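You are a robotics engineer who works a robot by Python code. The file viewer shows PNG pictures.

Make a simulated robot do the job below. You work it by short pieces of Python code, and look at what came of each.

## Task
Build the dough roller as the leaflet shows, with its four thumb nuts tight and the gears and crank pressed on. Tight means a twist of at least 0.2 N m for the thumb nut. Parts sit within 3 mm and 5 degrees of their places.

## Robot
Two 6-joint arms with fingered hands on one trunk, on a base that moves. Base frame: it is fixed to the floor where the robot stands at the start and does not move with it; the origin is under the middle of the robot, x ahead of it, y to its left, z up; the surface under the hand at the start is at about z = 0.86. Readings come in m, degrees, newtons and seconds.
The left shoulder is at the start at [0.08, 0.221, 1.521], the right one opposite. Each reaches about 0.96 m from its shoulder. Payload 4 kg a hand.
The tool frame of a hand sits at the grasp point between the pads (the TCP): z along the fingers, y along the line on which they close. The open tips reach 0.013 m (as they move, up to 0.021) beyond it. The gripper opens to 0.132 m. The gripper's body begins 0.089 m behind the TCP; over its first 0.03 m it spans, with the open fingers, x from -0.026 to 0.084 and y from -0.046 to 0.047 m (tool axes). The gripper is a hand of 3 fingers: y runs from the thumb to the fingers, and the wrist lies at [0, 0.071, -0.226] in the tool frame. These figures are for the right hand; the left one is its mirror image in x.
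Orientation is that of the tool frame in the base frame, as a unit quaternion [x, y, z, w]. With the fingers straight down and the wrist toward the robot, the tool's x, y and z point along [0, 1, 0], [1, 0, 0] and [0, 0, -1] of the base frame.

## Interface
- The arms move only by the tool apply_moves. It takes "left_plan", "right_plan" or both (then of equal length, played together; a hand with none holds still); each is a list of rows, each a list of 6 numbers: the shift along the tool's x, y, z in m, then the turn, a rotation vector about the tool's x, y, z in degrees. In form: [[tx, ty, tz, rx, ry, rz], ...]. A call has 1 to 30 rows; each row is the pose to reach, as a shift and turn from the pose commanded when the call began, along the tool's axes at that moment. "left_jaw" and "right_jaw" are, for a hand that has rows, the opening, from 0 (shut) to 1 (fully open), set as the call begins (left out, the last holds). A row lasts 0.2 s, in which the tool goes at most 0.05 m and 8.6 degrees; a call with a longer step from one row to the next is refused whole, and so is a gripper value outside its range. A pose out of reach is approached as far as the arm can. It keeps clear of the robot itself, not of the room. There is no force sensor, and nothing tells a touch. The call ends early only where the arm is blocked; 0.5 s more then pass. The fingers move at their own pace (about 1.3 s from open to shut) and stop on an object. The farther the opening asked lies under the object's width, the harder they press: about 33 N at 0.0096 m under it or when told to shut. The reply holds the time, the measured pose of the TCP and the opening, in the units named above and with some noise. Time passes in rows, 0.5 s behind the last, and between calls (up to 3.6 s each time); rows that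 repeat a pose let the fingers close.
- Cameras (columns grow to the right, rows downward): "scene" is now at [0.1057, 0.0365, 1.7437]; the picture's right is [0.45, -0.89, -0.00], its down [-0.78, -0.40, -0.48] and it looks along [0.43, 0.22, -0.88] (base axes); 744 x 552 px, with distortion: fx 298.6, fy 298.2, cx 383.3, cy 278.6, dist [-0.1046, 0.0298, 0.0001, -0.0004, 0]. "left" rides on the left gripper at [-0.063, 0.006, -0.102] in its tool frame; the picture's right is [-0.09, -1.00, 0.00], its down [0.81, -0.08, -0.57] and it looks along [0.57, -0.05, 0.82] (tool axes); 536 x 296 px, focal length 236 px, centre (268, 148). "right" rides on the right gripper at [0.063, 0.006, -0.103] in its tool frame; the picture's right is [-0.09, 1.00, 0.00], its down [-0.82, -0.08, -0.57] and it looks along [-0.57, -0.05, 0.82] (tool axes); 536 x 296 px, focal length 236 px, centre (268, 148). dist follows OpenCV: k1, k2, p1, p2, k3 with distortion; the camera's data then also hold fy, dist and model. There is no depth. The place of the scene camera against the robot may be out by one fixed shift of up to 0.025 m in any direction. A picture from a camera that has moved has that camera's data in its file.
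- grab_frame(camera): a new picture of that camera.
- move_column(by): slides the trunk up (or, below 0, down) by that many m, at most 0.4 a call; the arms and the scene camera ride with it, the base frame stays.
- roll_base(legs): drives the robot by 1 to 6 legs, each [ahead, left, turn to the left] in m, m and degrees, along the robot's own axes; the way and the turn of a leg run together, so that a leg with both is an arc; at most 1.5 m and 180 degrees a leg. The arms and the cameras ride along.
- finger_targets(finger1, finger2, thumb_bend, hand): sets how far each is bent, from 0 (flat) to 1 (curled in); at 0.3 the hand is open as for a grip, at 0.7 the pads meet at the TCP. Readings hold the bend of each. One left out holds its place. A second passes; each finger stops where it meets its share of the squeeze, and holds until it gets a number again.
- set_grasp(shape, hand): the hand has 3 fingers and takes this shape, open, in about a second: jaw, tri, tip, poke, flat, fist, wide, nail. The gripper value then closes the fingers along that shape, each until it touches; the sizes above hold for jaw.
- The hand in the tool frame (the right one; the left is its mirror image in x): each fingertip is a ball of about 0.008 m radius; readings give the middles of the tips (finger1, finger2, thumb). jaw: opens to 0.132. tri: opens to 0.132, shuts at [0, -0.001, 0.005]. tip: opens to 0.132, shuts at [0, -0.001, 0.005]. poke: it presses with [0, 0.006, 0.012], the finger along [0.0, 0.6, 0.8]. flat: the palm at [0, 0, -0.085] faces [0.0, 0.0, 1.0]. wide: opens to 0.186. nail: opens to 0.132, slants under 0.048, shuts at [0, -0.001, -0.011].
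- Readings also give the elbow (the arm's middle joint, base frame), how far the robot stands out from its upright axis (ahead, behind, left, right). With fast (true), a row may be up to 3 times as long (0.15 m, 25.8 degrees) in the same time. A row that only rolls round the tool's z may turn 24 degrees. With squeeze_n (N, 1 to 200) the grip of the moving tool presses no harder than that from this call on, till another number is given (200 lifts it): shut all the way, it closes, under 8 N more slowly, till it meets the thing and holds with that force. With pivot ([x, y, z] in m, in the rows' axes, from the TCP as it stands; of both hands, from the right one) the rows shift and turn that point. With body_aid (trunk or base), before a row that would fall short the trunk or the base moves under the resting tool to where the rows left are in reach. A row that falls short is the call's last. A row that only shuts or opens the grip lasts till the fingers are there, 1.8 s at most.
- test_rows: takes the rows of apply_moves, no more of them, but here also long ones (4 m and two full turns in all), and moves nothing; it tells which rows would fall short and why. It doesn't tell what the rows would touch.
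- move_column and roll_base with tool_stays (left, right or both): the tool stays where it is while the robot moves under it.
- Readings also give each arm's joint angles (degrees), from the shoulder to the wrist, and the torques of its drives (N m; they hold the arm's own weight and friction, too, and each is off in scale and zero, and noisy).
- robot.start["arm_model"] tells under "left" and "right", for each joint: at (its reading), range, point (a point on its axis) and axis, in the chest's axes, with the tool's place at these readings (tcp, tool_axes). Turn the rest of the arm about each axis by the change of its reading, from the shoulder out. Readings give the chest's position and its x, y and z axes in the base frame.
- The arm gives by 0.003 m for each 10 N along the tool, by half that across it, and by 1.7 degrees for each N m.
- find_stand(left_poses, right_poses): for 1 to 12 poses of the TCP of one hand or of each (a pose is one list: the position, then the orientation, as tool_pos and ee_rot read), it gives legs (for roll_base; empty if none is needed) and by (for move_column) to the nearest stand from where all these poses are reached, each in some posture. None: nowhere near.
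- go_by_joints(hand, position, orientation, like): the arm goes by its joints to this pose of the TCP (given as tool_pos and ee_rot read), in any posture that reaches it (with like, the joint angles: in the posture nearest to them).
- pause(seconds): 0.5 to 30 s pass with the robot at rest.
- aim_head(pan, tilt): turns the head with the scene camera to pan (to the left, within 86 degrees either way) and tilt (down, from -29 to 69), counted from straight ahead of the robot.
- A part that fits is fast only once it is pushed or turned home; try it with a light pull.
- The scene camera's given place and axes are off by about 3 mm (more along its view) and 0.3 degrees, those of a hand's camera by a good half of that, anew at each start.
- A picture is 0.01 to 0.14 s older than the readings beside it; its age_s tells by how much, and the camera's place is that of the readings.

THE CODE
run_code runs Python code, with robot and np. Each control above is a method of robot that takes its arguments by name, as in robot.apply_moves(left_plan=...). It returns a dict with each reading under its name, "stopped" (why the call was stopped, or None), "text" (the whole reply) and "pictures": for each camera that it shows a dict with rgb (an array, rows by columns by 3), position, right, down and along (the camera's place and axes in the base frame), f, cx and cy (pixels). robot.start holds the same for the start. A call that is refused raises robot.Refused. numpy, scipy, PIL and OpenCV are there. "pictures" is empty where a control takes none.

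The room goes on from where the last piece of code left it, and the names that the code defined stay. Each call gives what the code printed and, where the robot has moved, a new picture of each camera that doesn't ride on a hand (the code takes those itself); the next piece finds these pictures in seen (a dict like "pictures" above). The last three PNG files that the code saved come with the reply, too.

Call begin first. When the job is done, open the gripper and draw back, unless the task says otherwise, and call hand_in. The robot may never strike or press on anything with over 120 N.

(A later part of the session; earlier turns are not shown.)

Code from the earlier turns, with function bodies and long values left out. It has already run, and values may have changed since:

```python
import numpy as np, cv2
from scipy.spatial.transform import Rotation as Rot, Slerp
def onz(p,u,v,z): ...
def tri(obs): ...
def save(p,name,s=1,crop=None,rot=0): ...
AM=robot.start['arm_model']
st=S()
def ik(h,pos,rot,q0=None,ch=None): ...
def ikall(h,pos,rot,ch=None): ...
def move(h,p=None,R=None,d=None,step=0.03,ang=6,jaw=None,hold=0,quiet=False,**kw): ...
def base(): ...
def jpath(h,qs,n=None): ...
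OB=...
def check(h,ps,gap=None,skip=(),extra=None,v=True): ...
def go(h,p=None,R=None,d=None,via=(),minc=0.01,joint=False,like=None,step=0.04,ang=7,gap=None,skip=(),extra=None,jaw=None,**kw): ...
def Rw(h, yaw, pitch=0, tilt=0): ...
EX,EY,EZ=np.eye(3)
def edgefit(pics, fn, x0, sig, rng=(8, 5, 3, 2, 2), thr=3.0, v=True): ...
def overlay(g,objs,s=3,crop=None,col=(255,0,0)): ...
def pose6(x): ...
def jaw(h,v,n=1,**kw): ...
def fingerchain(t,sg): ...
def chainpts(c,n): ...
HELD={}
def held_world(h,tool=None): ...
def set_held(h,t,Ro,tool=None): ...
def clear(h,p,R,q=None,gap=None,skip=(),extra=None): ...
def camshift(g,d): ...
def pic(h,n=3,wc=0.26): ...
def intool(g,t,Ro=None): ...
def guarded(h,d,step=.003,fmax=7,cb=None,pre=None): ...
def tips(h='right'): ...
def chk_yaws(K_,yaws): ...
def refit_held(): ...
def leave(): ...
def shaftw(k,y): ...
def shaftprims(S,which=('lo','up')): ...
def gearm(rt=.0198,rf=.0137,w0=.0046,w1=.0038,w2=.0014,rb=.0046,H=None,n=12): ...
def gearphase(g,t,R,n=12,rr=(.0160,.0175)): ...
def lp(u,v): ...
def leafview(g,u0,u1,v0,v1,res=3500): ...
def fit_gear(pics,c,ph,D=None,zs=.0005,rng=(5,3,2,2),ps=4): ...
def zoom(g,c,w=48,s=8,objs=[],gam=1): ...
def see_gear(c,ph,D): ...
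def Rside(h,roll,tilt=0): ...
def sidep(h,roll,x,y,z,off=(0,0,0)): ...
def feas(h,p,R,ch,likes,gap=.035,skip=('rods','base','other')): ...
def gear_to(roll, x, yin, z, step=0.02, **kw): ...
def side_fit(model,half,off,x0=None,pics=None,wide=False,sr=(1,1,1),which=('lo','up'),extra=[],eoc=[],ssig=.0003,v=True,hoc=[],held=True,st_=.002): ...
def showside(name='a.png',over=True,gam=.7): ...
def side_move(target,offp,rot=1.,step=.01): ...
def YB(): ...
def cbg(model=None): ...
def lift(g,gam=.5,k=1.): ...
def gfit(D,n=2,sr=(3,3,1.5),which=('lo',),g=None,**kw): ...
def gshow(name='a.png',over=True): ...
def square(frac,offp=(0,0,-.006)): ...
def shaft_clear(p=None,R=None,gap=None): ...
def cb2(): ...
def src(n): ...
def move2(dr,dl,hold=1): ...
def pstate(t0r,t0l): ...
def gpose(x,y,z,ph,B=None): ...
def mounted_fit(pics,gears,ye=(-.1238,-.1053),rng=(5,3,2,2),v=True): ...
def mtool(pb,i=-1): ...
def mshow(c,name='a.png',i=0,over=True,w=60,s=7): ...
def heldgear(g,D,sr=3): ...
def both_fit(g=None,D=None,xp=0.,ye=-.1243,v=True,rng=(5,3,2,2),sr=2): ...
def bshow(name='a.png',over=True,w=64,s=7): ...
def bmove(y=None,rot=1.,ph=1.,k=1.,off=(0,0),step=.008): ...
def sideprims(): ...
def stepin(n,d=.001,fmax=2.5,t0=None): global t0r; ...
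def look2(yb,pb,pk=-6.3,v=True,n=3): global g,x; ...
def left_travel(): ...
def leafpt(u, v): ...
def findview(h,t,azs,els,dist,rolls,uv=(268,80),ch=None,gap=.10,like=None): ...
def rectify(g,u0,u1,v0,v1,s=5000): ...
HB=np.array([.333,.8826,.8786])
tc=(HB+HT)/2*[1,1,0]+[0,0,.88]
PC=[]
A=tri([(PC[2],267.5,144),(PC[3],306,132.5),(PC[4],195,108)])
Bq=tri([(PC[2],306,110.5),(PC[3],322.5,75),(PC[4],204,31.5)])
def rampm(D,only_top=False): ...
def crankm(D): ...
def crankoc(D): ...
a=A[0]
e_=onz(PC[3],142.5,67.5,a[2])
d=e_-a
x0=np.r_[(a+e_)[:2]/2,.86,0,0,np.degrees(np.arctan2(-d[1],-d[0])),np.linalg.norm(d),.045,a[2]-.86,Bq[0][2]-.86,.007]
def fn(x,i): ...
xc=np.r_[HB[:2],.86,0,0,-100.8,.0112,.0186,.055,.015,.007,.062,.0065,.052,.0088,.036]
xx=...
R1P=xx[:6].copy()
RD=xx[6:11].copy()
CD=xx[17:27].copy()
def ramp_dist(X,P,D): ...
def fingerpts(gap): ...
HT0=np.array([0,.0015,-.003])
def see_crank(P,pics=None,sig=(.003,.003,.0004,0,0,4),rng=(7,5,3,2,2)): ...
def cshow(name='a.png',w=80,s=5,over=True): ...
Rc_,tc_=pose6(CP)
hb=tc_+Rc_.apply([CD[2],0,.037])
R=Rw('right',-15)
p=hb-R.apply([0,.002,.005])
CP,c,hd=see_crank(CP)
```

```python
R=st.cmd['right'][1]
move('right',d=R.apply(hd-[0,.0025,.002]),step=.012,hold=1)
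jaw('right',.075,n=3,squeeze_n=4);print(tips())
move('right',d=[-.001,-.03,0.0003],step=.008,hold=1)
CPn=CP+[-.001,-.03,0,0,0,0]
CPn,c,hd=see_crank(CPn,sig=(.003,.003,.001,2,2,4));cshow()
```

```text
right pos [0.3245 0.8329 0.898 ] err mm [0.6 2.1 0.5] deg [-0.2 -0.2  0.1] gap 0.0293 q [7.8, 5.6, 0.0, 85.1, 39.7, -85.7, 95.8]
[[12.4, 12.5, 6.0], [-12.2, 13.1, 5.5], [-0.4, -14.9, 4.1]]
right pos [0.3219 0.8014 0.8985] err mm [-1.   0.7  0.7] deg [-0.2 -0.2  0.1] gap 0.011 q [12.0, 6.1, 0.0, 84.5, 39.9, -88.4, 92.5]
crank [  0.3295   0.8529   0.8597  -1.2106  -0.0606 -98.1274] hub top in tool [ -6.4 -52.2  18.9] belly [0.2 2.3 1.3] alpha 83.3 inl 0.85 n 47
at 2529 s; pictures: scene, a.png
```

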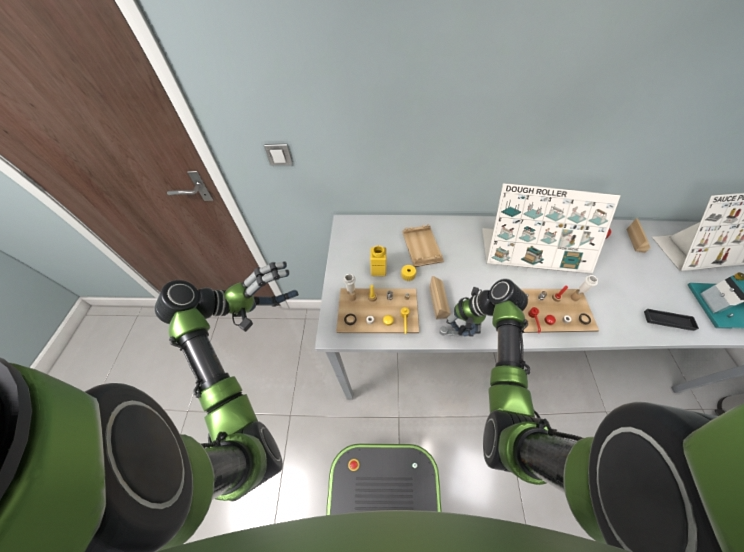

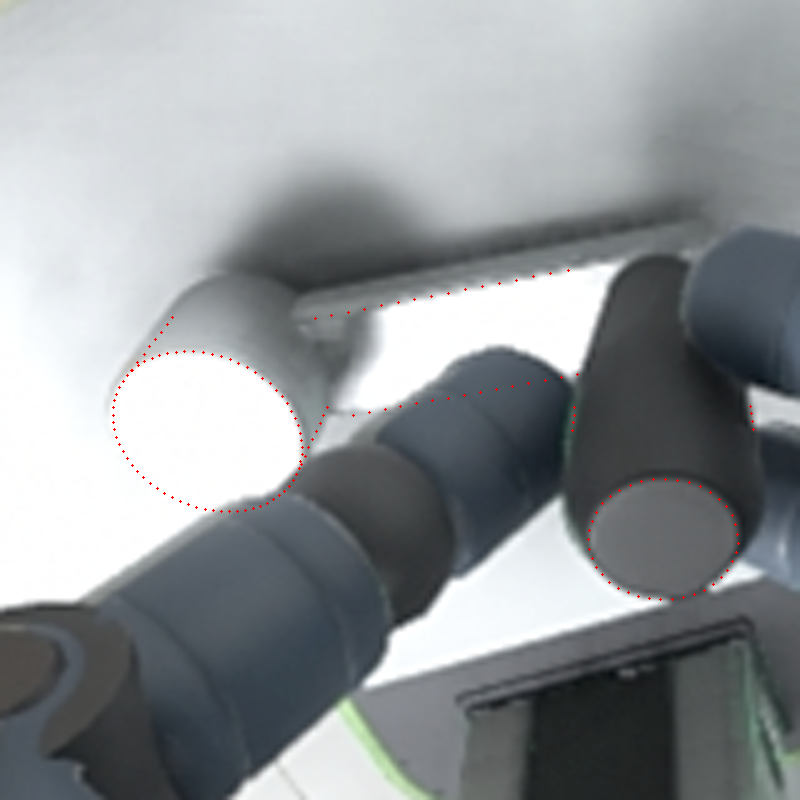

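```python
move('right',d=[.004,-.07,0],step=.008,hold=1)
CPn=np.r_[CPn[:2]+[.001,-.07],.86,0,0,-95]
CPn,c,hd=see_crank(CPn,sig=(.003,.003,.001,2,2,4))
jaw('right',.22,n=2)
move('right',d=[0,0,.045],step=.012,hold=1)
CP,c,hd=see_crank(np.r_[CPn[:2],.86,0,0,CPn[5]]);cshow()
Rc_,tc_=pose6(CP)
OB['crank']=(tc_+Rc_.apply([CD[2],0,.028]),np.array([.0095,.0095,.028]),Rc_);OB['crank2']=(tc_+Rc_.apply([.026,0,.0095]),np.array([.038,.0112,.0095]),Rc_)
Rr_,tr_=pose6(R1P);OB['ramp1']=(tr_+Rr_.apply([0,RD[1]/2,RD[2]/2]),np.array([RD[0]/2,RD[1]/2,RD[2]/2]),Rr_)
yawH=CP[5]-28;R=Rw('right',yawH);p=np.r_[CP[:2],.86+CD[1]]-R.apply(HT0)
print(yawH,[q.round(0).astype(int).tolist() for q in ikall('right',p,R)],clear('right',p,R,gap=.028,skip=('table','crank','crank2')))
q,e=ik('right',p+[0,0,.1],R,[-10,4,0,83,-34,-64,-120]);print(q.round(0),e)
```

```text
right pos [0.3255 0.731  0.8989] err mm [-1.4  0.3  1.1] deg [-0.2 -0.2  0.1] gap 0.0109 q [20.8, 9.9, 0.0, 79.7, 39.8, -93.3, 85.1]
crank [  0.3321   0.783    0.8602  -0.7363  -0.067  -97.4914] hub top in tool [ -7.1 -52.3  18.8] belly [0.1 2.3 1.5] alpha 82.7 inl 0.78 n 46
right pos [0.3261 0.7323 0.9433] err mm [-0.7  1.5  0.5] deg [-0.2 -0.3  0.1] gap 0.0283 q [20.7, 9.5, 0.0, 87.7, 40.3, -99.0, 90.0]
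crank [  0.3328   0.7833   0.86     0.       0.     -97.5572] hub top in tool [ -7.6 -52.   63.6] belly [-0.5  2.7 46.9] alpha 82.8 inl 0.88 n 81
-125.5571637004973 [[-1, 2, 0, 86, -27, -56, -135], [-1, 2, 0, 86, 153, 56, 45]] (0.053, 'ramp1', 9)
[  -1.    2.    0.  103.  -24.  -72. -143.] 3.739109144559809e-13
at 2534 s; pictures: scene, a.png
```

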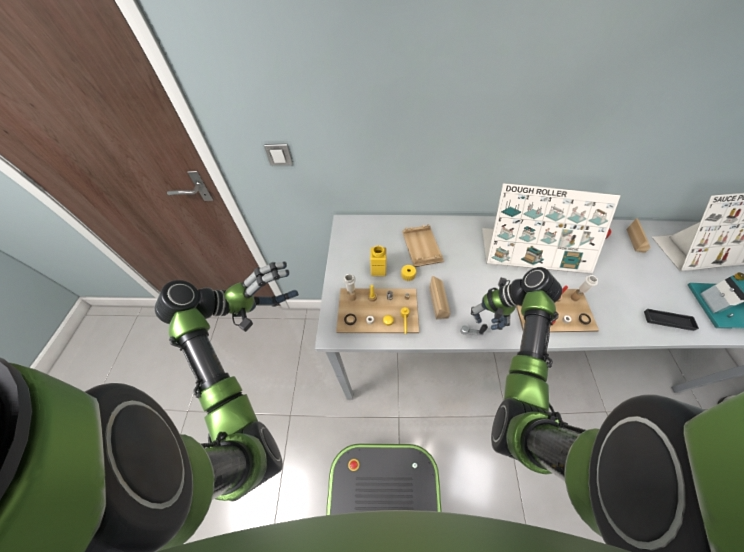

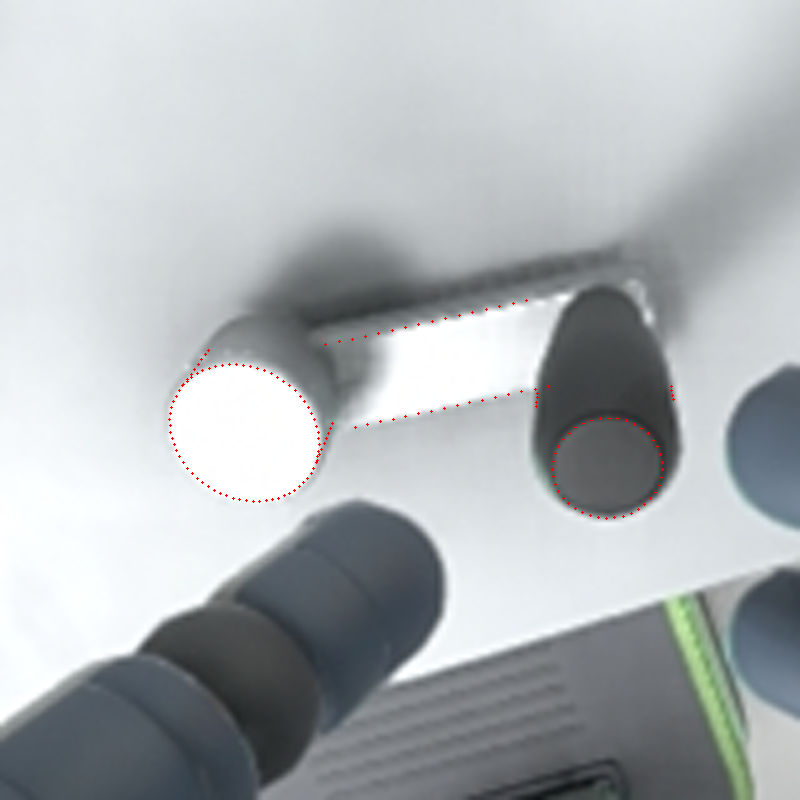

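```python
go('right',d=[0.01,.02,.07],gap=.028)
ph=p+[0,0,.13];q,e=ik('right',ph,R,[-1,2,0,103,-24,-72,-143]);print(q.round(0),e)
ps=jpath('right',[q]);print(check('right',ps,.028,(),None),np.min([a[0][2] for a in ps]));print(np.array([a[0] for a in ps[::4]]).round(2))
go('right',ph,R,joint=True,like=q,gap=.028,minc=.04)
go('right',p+[0,0,.04],R,gap=.028,skip=('crank','crank2','table'));move('right',hold=1,quiet=True)
CP,c,hd=see_crank(CP);cshow();save(st.g,'b.png',3)
```

```text
check right 2 clear (0.048, 'crank', 9, 0) ikerr 0.0 maxstep 5 lim 10 q [  18.   12.    0.   96.   42. -105.  100.]
right pos [0.3374 0.7534 1.0149] err mm [0.6 2.6 2.1] deg [-0.2 -0.3  0.1] gap 0.0283 q [17.6, 11.2, 0.0, 97.4, 41.8, -105.7, 100.0]
[  -1.    2.    0.  107.  -23.  -76. -145.] 2.663597863632036e-13
check right 44 clear (0.063, 'ramp1', 18, 38) ikerr 0.0 maxstep 6 lim 10 q [  -0.    3.    0.  105.  -23.  -76. -145.]
(0.063, 5.642377080883043e-12, np.float64(5.809014539422137), np.float64(10.437904121650647)) 1.0014881872057864
[[0.35 0.75 1.01]
 [0.38 0.74 1.01]
 [0.42 0.74 1.02]
 [0.44 0.75 1.04]
 [0.46 0.77 1.05]
 [0.46 0.8  1.06]
 [0.45 0.82 1.06]
 [0.43 0.84 1.05]
 [0.4  0.85 1.03]
 [0.38 0.84 1.01]
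 [0.35 0.81 1.  ]]
check right 45 clear (0.063, 'ramp1', 18, 38) ikerr 0.0 maxstep 6 lim 10 q [  -1.    2.    0.  107.  -23.  -76. -145.]
right pos [0.3339 0.7853 1.0058] err mm [-0.1  2.8 -0.3] deg [-0.1  0.1 -0.3] gap 0.0283 q [-0.8, 1.8, 0.0, 107.8, -23.4, -76.7, -144.8]
check right 3 clear (0.053, 'ramp1', 9, 2) ikerr 0.0 maxstep 5 lim 29 q [  -1.    1.    0.   93.  -25.  -63. -138.]
right pos [0.3344 0.7848 0.9156] err mm [ 0.4  2.4 -0.5] deg [-0.3  0.1 -0.1] gap 0.0283 q [-0.8, 0.4, 0.0, 94.2, -25.6, -62.9, -138.3]
crank [  0.3328   0.7842   0.86     0.       0.     -98.1146] hub top in tool [ 0.5  0.7 36.3] belly [ 49.6 -24.6  19.6] alpha -27.2 inl 0.60 n 80
at 2547 s; pictures: scene, a.png, b.png
```

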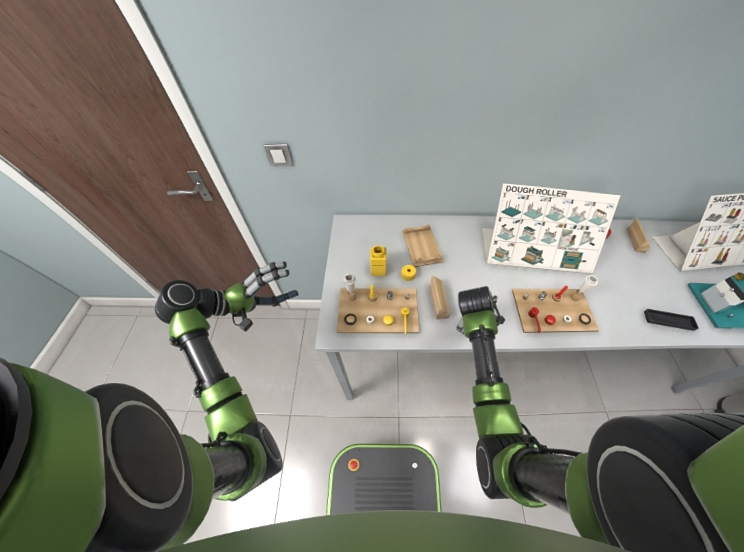

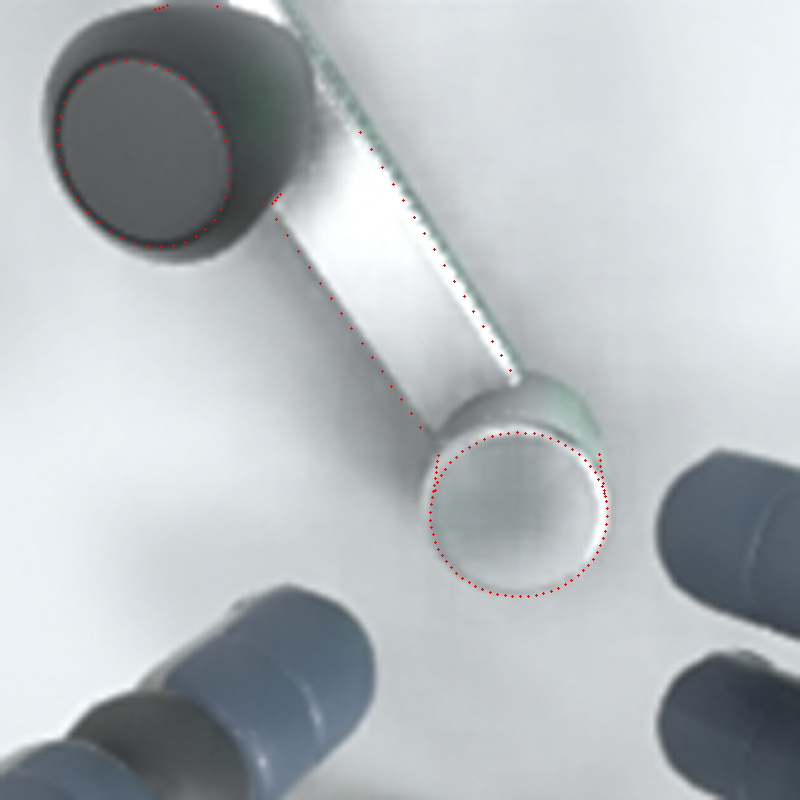

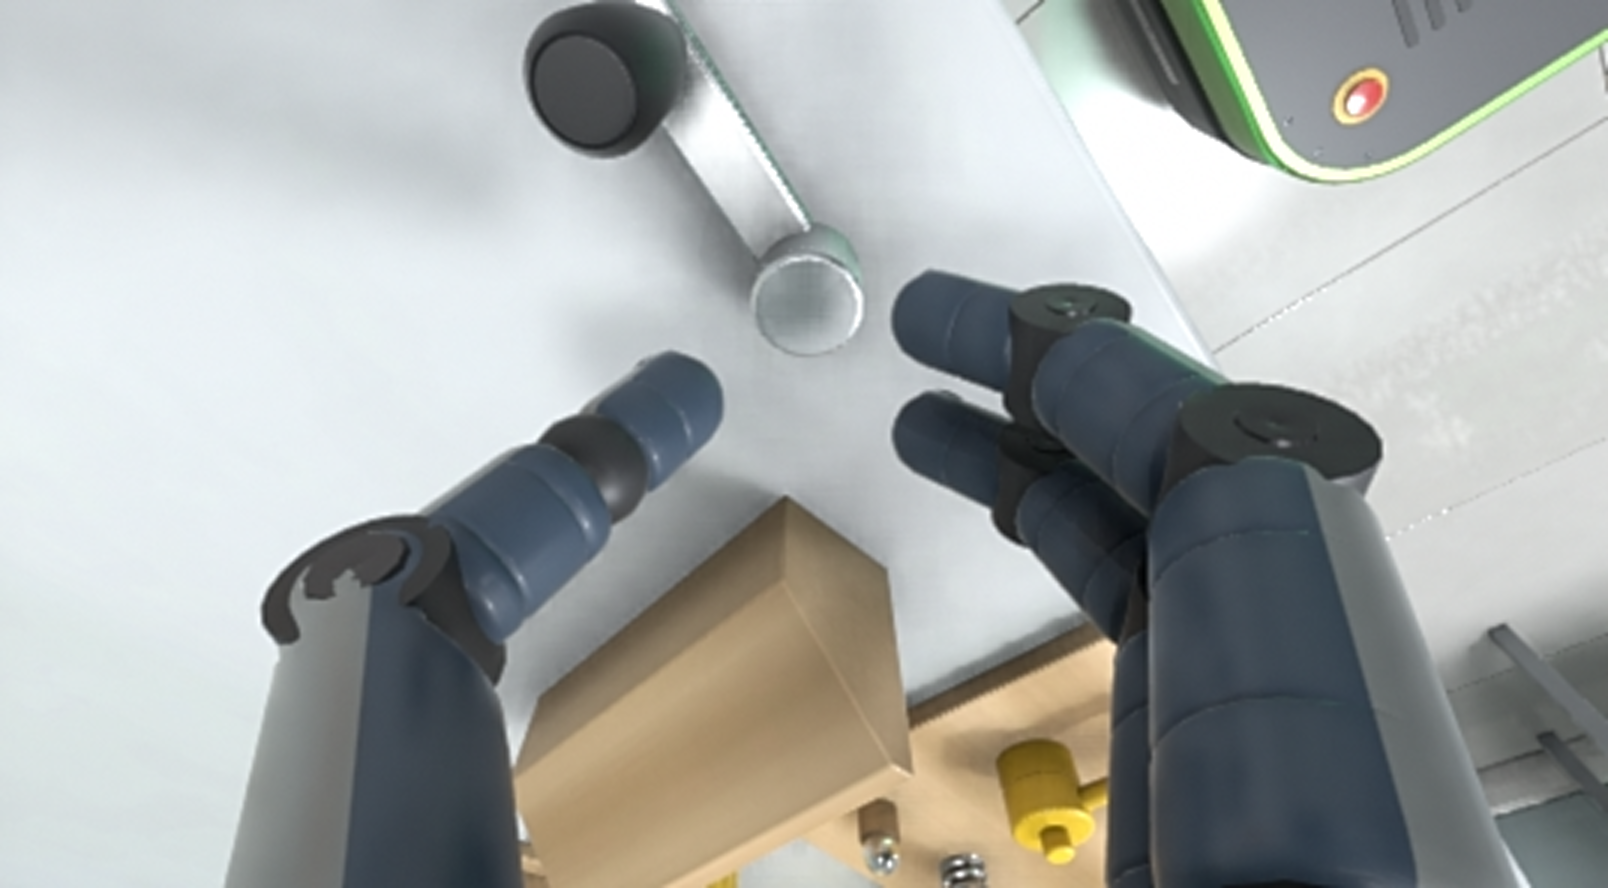

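```python
def crankm(D):
    r,H,L,w,t,e,rt,Ht,rm,zm,ro=D[:11];EX_=np.array([1.,0,0])
    P=[('circ',[0,0,H],EZ,r),('rim',[0,0,H-.001],EZ,ro),('cyl',[0,0,.008],[0,0,H-.001],ro),('circ',[L,0,Ht],EZ,rt)]
    for s in(-1,1):
        P+=[('line',[.013,s*w/2,t],[L-.012,s*w/2,t],EZ,s*EY)]
    return P
CD=np.r_[CD[:10],.012]
PD=[st.g];R=st.cmd['right'][1]
move('right',d=R.apply(c-[0,.0015,.016]),step=.01,hold=2,jaw=.26)
CP,c,hd=see_crank(CP);PD.append(st.g)
def fitc(pics,P,D):
    n=len(pics)
    def fn(x,i): return camshift(pics[i],x[17+6*i:23+6*i]),[(crankm(x[6:17]),*pose6(x[:6]),crankoc(x[6:17]))]
    xx=edgefit(pics,fn,np.r_[P,D,np.zeros(6*n)],np.r_[.002,.002,0,0,0,2,.0005,.0005,.0005,.001,.001,0,.0005,.001,0,0,.0005,np.tile([.0005]*3+[.08]*3,n)],rng=(3,2,2,1.5))
    print(xx[:6].round(4),(xx[6:17]*1e3).round(1));return xx
xx=fitc(PD,CP,CD);cshow();cshow('b.png',w=40,s=10,over=False)
```

```text
right pos [0.3334 0.784  0.8978] err mm [-1.   2.5  2. ] deg [-0.2 -0.1  0.2] gap 0.0333 q [-0.6, 0.5, 0.0, 90.8, -26.1, -59.6, -137.0]
crank [  0.3317   0.7836   0.86     0.       0.     -97.0544] hub top in tool [ 0.7  2.2 17.4] belly [ 49.3 -24.    0.7] alpha -28.3 inl 0.71 n 92
fit n 189 median px 0.27 inl 0.77
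[  0.3321   0.7835   0.86     0.       0.     -97.5476] [11.2 19.1 54.6 13.9  5.7 63.2  6.8 56.1  9.1 36.  11.6]
at 2548 s; pictures: scene, a.png, b.png
```

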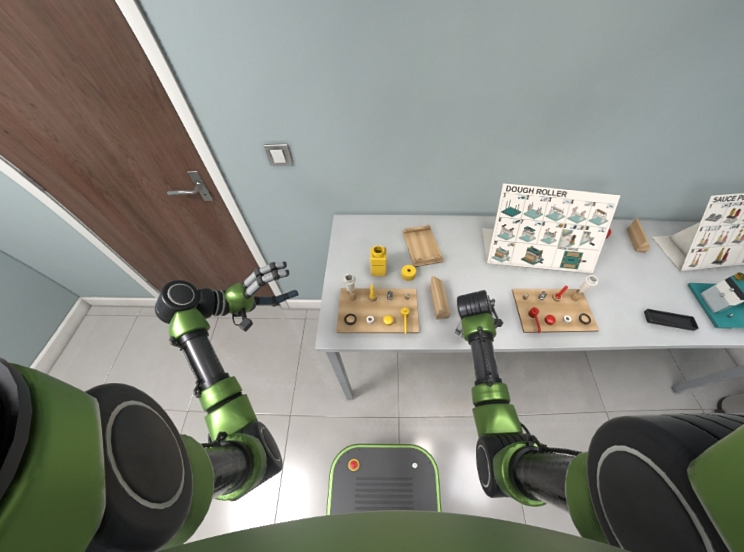

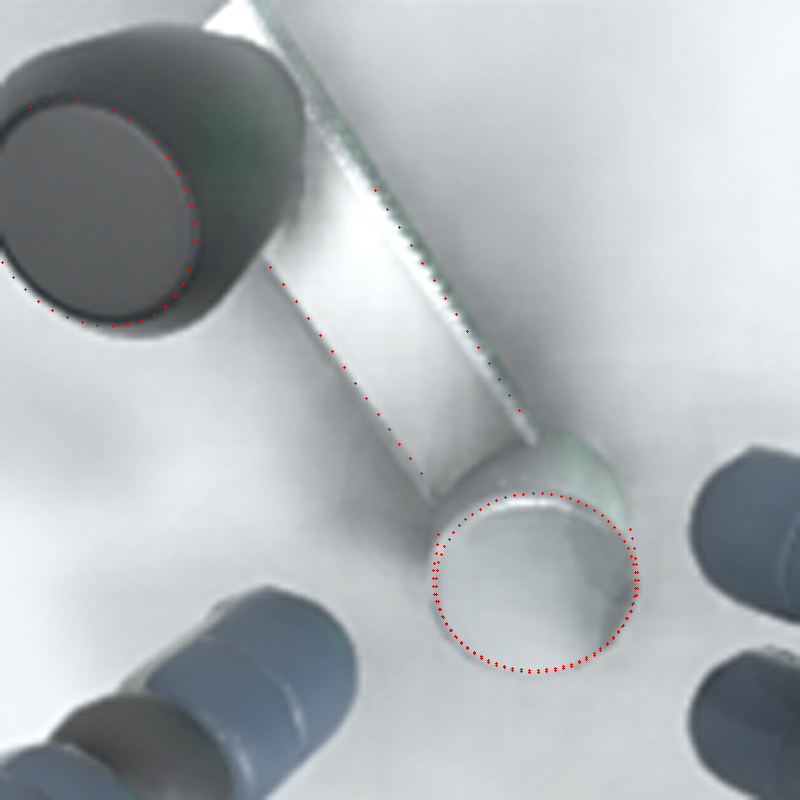

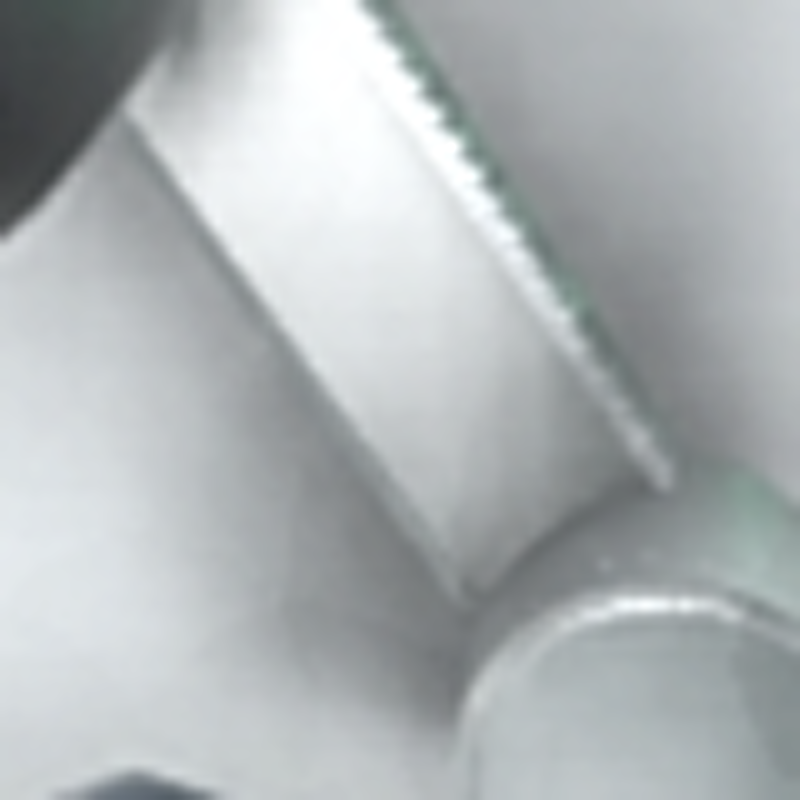

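```python
CD=xx[6:17].copy();CD[10]=.0118;CD[0]=.011
move('right',d=R.apply(c-[0,.0015,.004]),step=.007,hold=1)
CP,c,hd=see_crank(CP)
move('right',d=R.apply((c-[0,.0015,0])*[.7,.7,0])+[0,0,-.001],hold=1,quiet=True)
print(guarded('right',[0,0,-(c[2]-.001+.0035)],step=.002,fmax=2.5))
CP,c,hd=see_crank(CP);gC0=st.g
jaw('right',.07,n=3,squeeze_n=14);print(tips(),st.r['right_finger_gap'])
CP1,c,hd=see_crank(CP);gC1=st.g
save(np.vstack([gC0['rgb'][:200,100:420],gC1['rgb'][:200,100:420]]),'a.png',4)
```

```text
right pos [0.3344 0.7843 0.8833] err mm [1.  2.9 0.9] deg [-0.2 -0.1  0.2] gap 0.0333 q [-0.6, 0.7, 0.0, 88.3, -26.8, -57.6, -135.8]
crank [  0.3325   0.7842   0.8598   0.       0.     -97.9422] hub top in tool [0.1 1.5 4. ] belly [ 48.7 -23.6 -12.8] alpha -27.3 inl 0.79 n 94
    1.6 mm  F [-0. -0. -0.] lag 1.8 gap 0.0333 
    3.2 mm  F [ 0.2 -0.4 -0.4] lag 1.9 gap 0.0333 
    4.8 mm  F [ 0.2 -0.3 -0.2] lag 0.5 gap 0.0333 
    6.5 mm  F [-0.   0.1 -0. ] lag 0.9 gap 0.0333 
(np.float64(0.0064638382741750225), False)
crank [  0.3323   0.7837   0.8595   0.       0.     -98.102 ] hub top in tool [-0.5  1.  -3.5] belly [ 48.1 -24.  -20.2] alpha -27.2 inl 0.79 n 94
[[12.0, 15.0, 5.1], [-11.9, 14.8, 4.6], [-0.4, -14.3, 3.1]] 0.0166
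crank [  0.3324   0.7836   0.8596   0.       0.     -99.1284] hub top in tool [-0.4  0.9 -3.6] belly [ 48.7 -23.2 -20.3] alpha -26.2 inl 0.64 n 58
at 2553 s; pictures: scene, a.png
```

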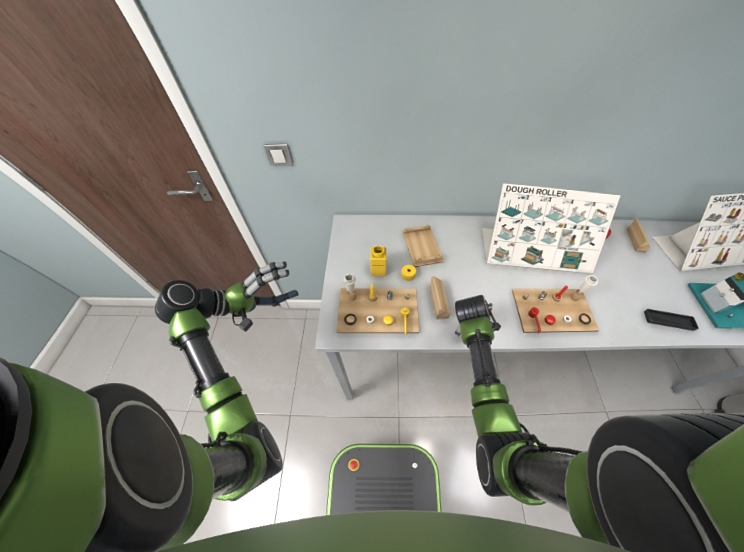

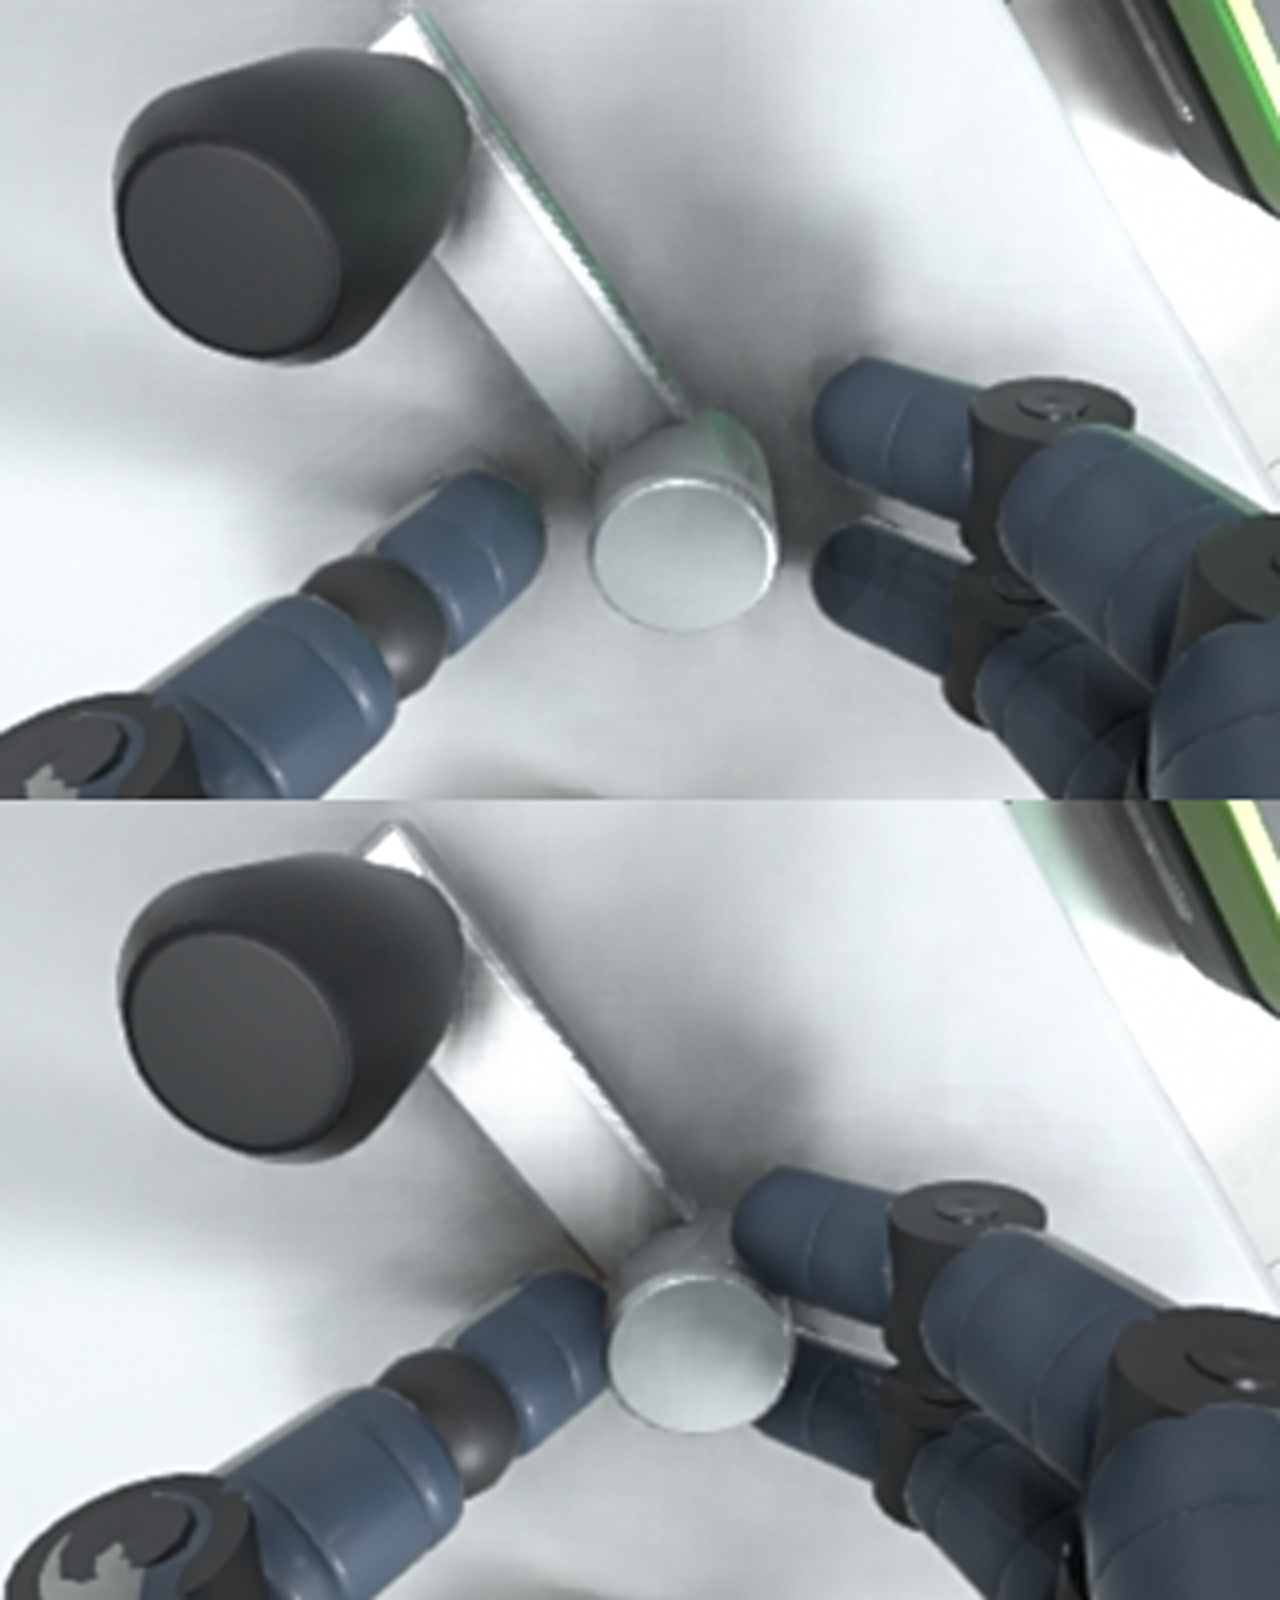

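```python
open('h48.py','w').write('''
def crankm(D):
    r,H,L,w,t,e,rt,Ht,rm,zm,ro,r2,z2=D[:13];EX_=np.array([1.,0,0])
    P=[('circ',[0,0,H],EZ,r),('rim',[0,0,H-.001],EZ,ro),('cyl',[0,0,.009],[0,0,H-.001],ro),('circ',[L,0,Ht],EZ,rt)]
    for s in(-1,1):
        P+=[('line',[.014,s*w/2,t],[L-.014,s*w/2,t],EZ,s*EY)]*2
    P+=[('line',[L-.014,-w/2,t],[e-.001,-w/2,t],EZ,-EY),('line',[e,-w/2+.0005,t],[e,-.002,t],EZ,EX_),('line',[e,-w/2+.001,t],[e,-.0015,t],EZ,EX_)]
    return P
def arc(c,r,a0,a1,n=8):
    a=np.radians(np.linspace(a0,a1,n+1));X=np.array(c)+r*np.c_[np.cos(a),np.sin(a),0*a]
    return [('line',p,q,None,None) for p,q in zip(X,X[1:])]
def crankm2(D):
    r,H,L,w,t,e,rt,Ht,rm,zm,ro,r2,z2=D[:13]
    return crankm(D)+arc([L,0,z2],r2,-125,-55,5)+arc([L,0,zm],rm,-5,40,3)+arc([L,0,zm],rm,150,185,3)
def crankoc(D):
    return [(np.array([0,0,D[1]/2]),np.array([.007,.007,D[1]/2-.001]),Rot.identity())]
def heldcrank(g=None,sr=3,rng=(6,4,3,2,2),v=True):
    g=g or pic('right',3);st.g=g;t0,R0=held_world('right',g['tool']);pr=crankm2(CD);oc=crankoc(CD);c=np.array([0,0,.011]);gl=lift(g,.7)
    def fn(x,i):
        R=R0*Rot.from_rotvec(np.radians(x[3:]));return gl,[(pr,R,t0+R0.apply(c)+x[:3]-R.apply(c),oc)]
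    x=edgefit([gl],fn,np.zeros(6),[.001,.001,.001,sr,sr,4],rng=rng,v=False);o=fn(x,0)[1][0]
    t,R=intool(g,o[2],o[1]);u=R.apply([1,0,0]);HELD['right']=(t,R)
    if v:print('mouth in tool',(t*1e3).round(1),'grip',((t+R.apply(c))*1e3).round(1),'axis',np.degrees(R.apply(EZ)[:2]).round(1),'alpha %.1f'%np.degrees(np.arctan2(u[1],u[0])),'inl %.2f n %d'%(np.mean(np.abs(st.fit['r'])<.7),len(st.fit['r'])))
    return t,R
''');exec(open('h48.py').read())
CD=np.r_[CD[:11],.0058,.008];CD[8]=.0088;CD[9]=.042
gl0=lift(gC0,.7)
def fn(x,i): return gl0,[(crankm2(x[6:19]),*pose6(x[:6]),crankoc(x[6:19]))]
xx=edgefit([gl0],fn,np.r_[CP,CD],np.r_[.001,.001,0,0,0,1,.0005,.0003,.0005,.001,.001,.002,.0005,.0005,.001,.003,.0005,.001,.003],rng=(5,3,2,2,1.5))
print(xx[:6].round(4),(xx[6:]*1e3).round(1))
def cshow(name='a.png',over=True):
    g,objs=st.fit['fn'](st.fit['x'],len(st.fit['pics'])-1);save(overlay(g,objs if over else [],5,(110,0,370,190)),name)
cshow()
```

```text
fit n 129 median px 0.17 inl 0.93
[  0.3322   0.7839   0.8595   0.       0.     -98.0284] [11.1 19.1 54.8 14.   5.9 62.8  6.7 55.9  9.2 42.1 11.5  6.5  7.2]
at 2553 s; pictures: a.png
```

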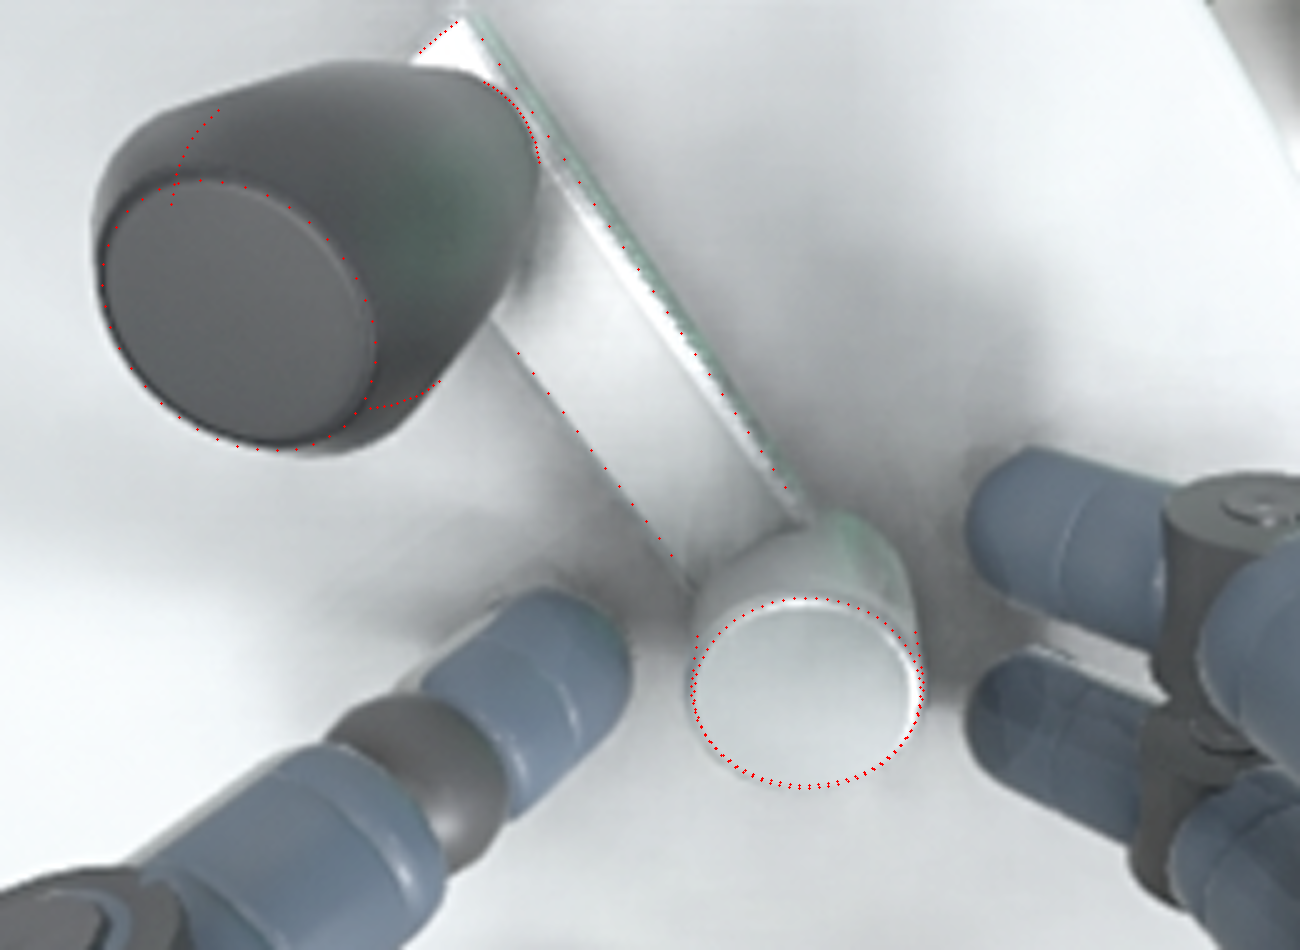

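```python
open('h49.py','w').write('''
def lathe_sil(c,prof,cam,n=5):
    d=np.array(cam)-c;rho=np.hypot(*d[:2]);th=np.degrees(np.arctan2(d[1],d[0]));A=[0.]
    for (z0,r0),(z1,r1) in zip(prof,prof[1:]):
        k=(r1-r0)/(z1-z0);v=(r0+k*(d[2]-z0))/rho;A.append(np.degrees(np.arccos(np.clip(v,-1,1))))
    A.append(180.);P=[]
    for i,(z,r) in enumerate(prof):
        for s in(-1,1):
            a0,a1=A[i],max(A[i+1],A[i]+.5);P+=arc(c+[0,0,z],r,th+s*a0,th+s*a1,n)
            if i+1<len(prof):
                a=np.radians(th+s*A[i+1]);u=np.array([np.cos(a),np.sin(a),0]);z1,r1=prof[i+1]
                if .6<A[i+1]<179.4: P.append(('line',c+[0,0,z]+r*u,c+[0,0,z1]+r1*u,None,None))
                else: P.append(('line',c+[0,0,z]+r*u,c+[0,0,z1]+r1*u,-EZ,-EZ))
    return P
def crankm3(D,cam):
    r,H,L,w,t,e,rt,Ht,rm,zm,ro,r2,z2,r3,z3,r4=D[:16]
    P=crankm(D);del P[3]
    return P+lathe_sil(np.array([L,0,0]),[(z2,r2),(zm,rm),(z3,r3),(Ht-.0007,r4)],cam,3)+arc([L,0,Ht],rt,-200,-20,8)
def heldcrank(g=None,sr=3,rng=(6,4,3,2,2),v=True):
    g=g or pic('right',3);st.g=g;t0,R0=held_world('right',g['tool']);pr=crankm3(CD,R0.inv().apply(g['position']-t0));oc=crankoc(CD);c=np.array([0,0,.011]);gl=lift(g,.7)
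    def fn(x,i):
        R=R0*Rot.from_rotvec(np.radians(x[3:]));return gl,[(pr,R,t0+R0.apply(c)+x[:3]-R.apply(c),oc)]
    x=edgefit([gl],fn,np.zeros(6),[.001,.001,.001,sr,sr,4],rng=rng,v=False);o=fn(x,0)[1][0]
    t,R=intool(g,o[2],o[1]);u=R.apply([1,0,0]);HELD['right']=(t,R)
    if v:print('mouth in tool',(t*1e3).round(1),'grip',((t+R.apply(c))*1e3).round(1),'axis',np.degrees(R.apply(EZ)[:2]).round(1),'alpha %.1f'%np.degrees(np.arctan2(u[1],u[0])),'inl %.2f n %d'%(np.mean(np.abs(st.fit['r'])<.7),len(st.fit['r'])))
    return t,R
''');exec(open('h49.py').read())
CP=xx[:6].copy();CD=np.r_[xx[6:19],.0085,.049,.007];CD[8]=.009;CD[9]=.027
def fn(x,i):
    R,t=pose6(x[:6]);return gl0,[(crankm3(x[6:22],R.inv().apply(gl0['position']-t)),R,t,crankoc(x[6:22]))]
xx=edgefit([gl0],fn,np.r_[CP,CD],np.r_[.0005,.0005,0,0,0,.5,.0003,.0002,.0003,.0005,.0005,.001,.0003,.0003,.001,.004,.0003,.001,.002,.001,.003,.0005],rng=(8,5,3,2,2,1.5))
print(xx[:6].round(4),(xx[6:]*1e3).round(1));cshow()
```

```text
fit n 179 median px 0.15 inl 0.94
[  0.3322   0.7838   0.8595   0.       0.     -97.7282] [11.1 19.2 55.1 14.   5.7 62.8  6.9 56.   9.2 30.  11.5  6.8  7.4  9.4 50.4  6.9]
at 2553 s; pictures: a.png
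```

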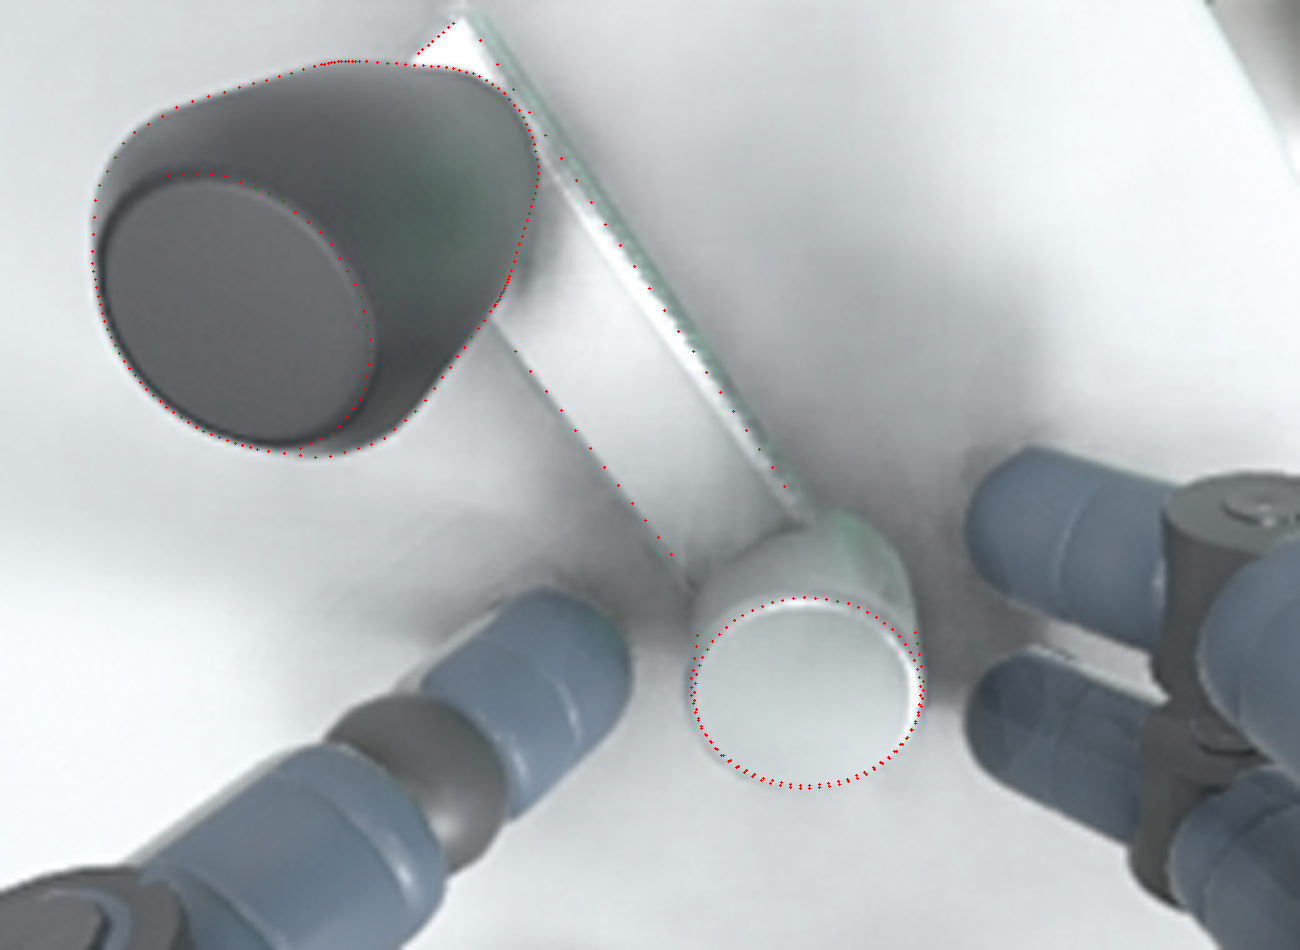

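```python
CP=xx[:6].copy();CD=xx[6:22].copy()
set_held('right',*pose6(CP)[::-1],gC0['tool'])
heldcrank(gC0);heldcrank(gC1)
move('right',d=[0,0,.015],step=.005,hold=1,quiet=True)
heldcrank();print(tips())
move('right',hold=8,quiet=True)
heldcrank();cshow()
```

```text
mouth in tool [-0.6  1.3 15.6] grip [-0.6  1.2  4.6] axis [ 0.2 -0.2] alpha -27.6 inl 0.93 n 179
mouth in tool [-0.5  2.4 14.6] grip [-0.2  2.8  3.6] axis [2. 2.] alpha -30.3 inl 0.90 n 145
mouth in tool [-0.7  2.4 14.6] grip [-0.2  2.8  3.6] axis [2.9 2. ] alpha -30.5 inl 0.86 n 145
[[12.0, 15.0, 5.1], [-11.9, 14.8, 4.6], [-0.4, -14.3, 3.1]]
mouth in tool [-0.8  2.4 14.7] grip [-0.2  2.8  3.7] axis [2.9 1.9] alpha -30.5 inl 0.83 n 145
at 2556 s; pictures: scene, a.png
```

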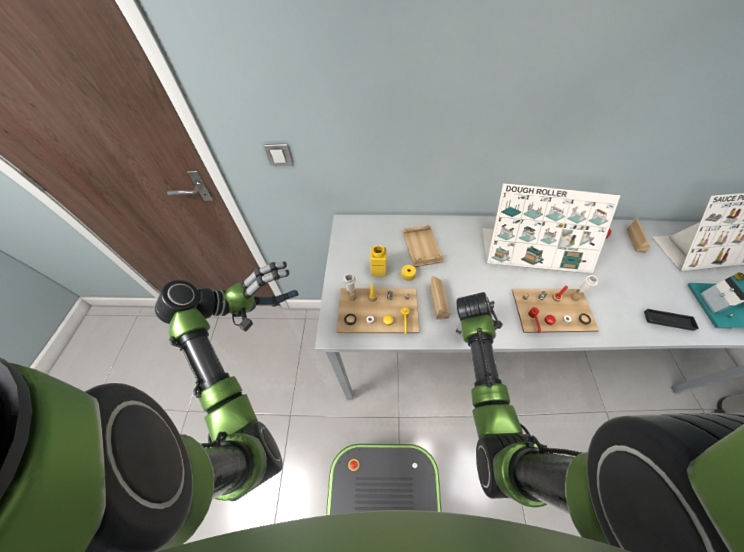

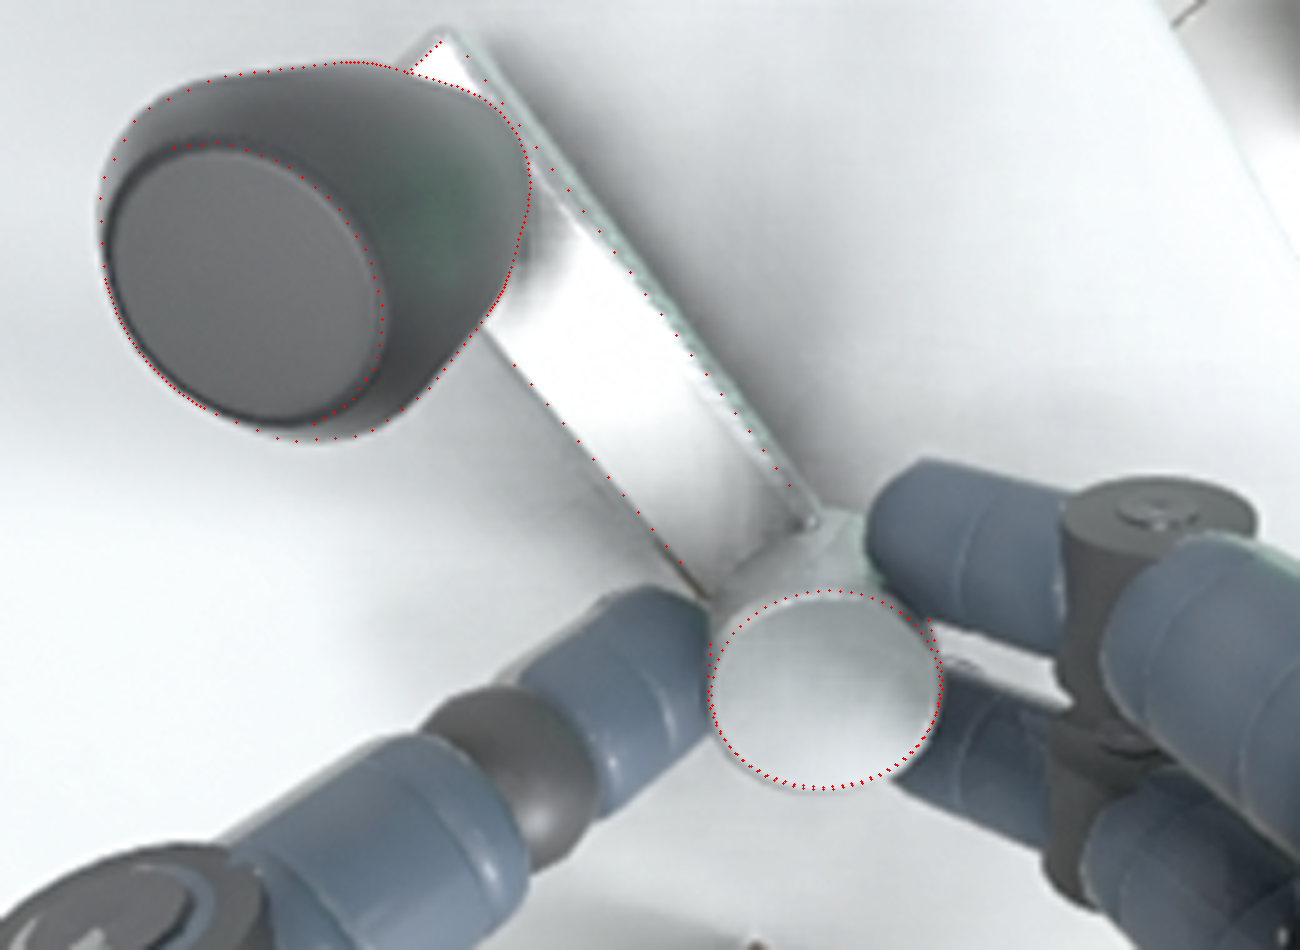

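```python
def crank_extra():
    t,R=HELD['right'];P=np.array([[0,0,.01,.013],[.025,0,.004,.009],[.055,0,.008,.011],[.055,0,.028,.01],[.055,0,.048,.01]])
    return np.c_[t+R.apply(P[:,:3]),P[:,3]]
for k in('crank','crank2'):OB.pop(k)
go('right',d=[.02,0,.15],step=.025,extra=crank_extra(),skip=('table',))
b=base();R=Rside('right',110);p=np.array([b[0]+.52,b[1]-.19,1.125])
q,e=ik('right',p,R,[26,5,0,91,51,-105,-108]);print(q.round(0),e)
ps=jpath('right',[q]);print(check('right',ps,None,(),crank_extra()));print(np.array([a[0] for a in ps[::3]]).round(2))
```

```text
check right 7 clear (0.046, 'ramp1', 9, 1) ikerr 0.0 maxstep 3 lim 25 q [  -0.    7.    0.  107.  -23.  -81. -147.]
right pos [0.3532 0.7833 1.0418] err mm [-0.1  2.1  1.8] deg [-0.1 -0.1  0.2] gap 0.0164 q [-0.5, 5.8, 0.0, 108.8, -22.6, -80.9, -147.2]
[  25.   11.    0.   89.   54. -102. -111.] 2.6078267017496603e-13
check right 14 clear (0.074, 'ramp1', 18, 3) ikerr 0.0 maxstep 6 lim 14 q [  25.   12.    0.   87.   54. -101. -112.]
(0.074, 7.521397267197237e-12, np.float64(5.5442318969623265), np.float64(13.755344205387331))
[[0.35 0.79 1.03]
 [0.34 0.82 1.02]
 [0.34 0.85 1.03]
 [0.34 0.86 1.06]
 [0.34 0.86 1.1 ]]
at 2557 s; pictures: scene
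```

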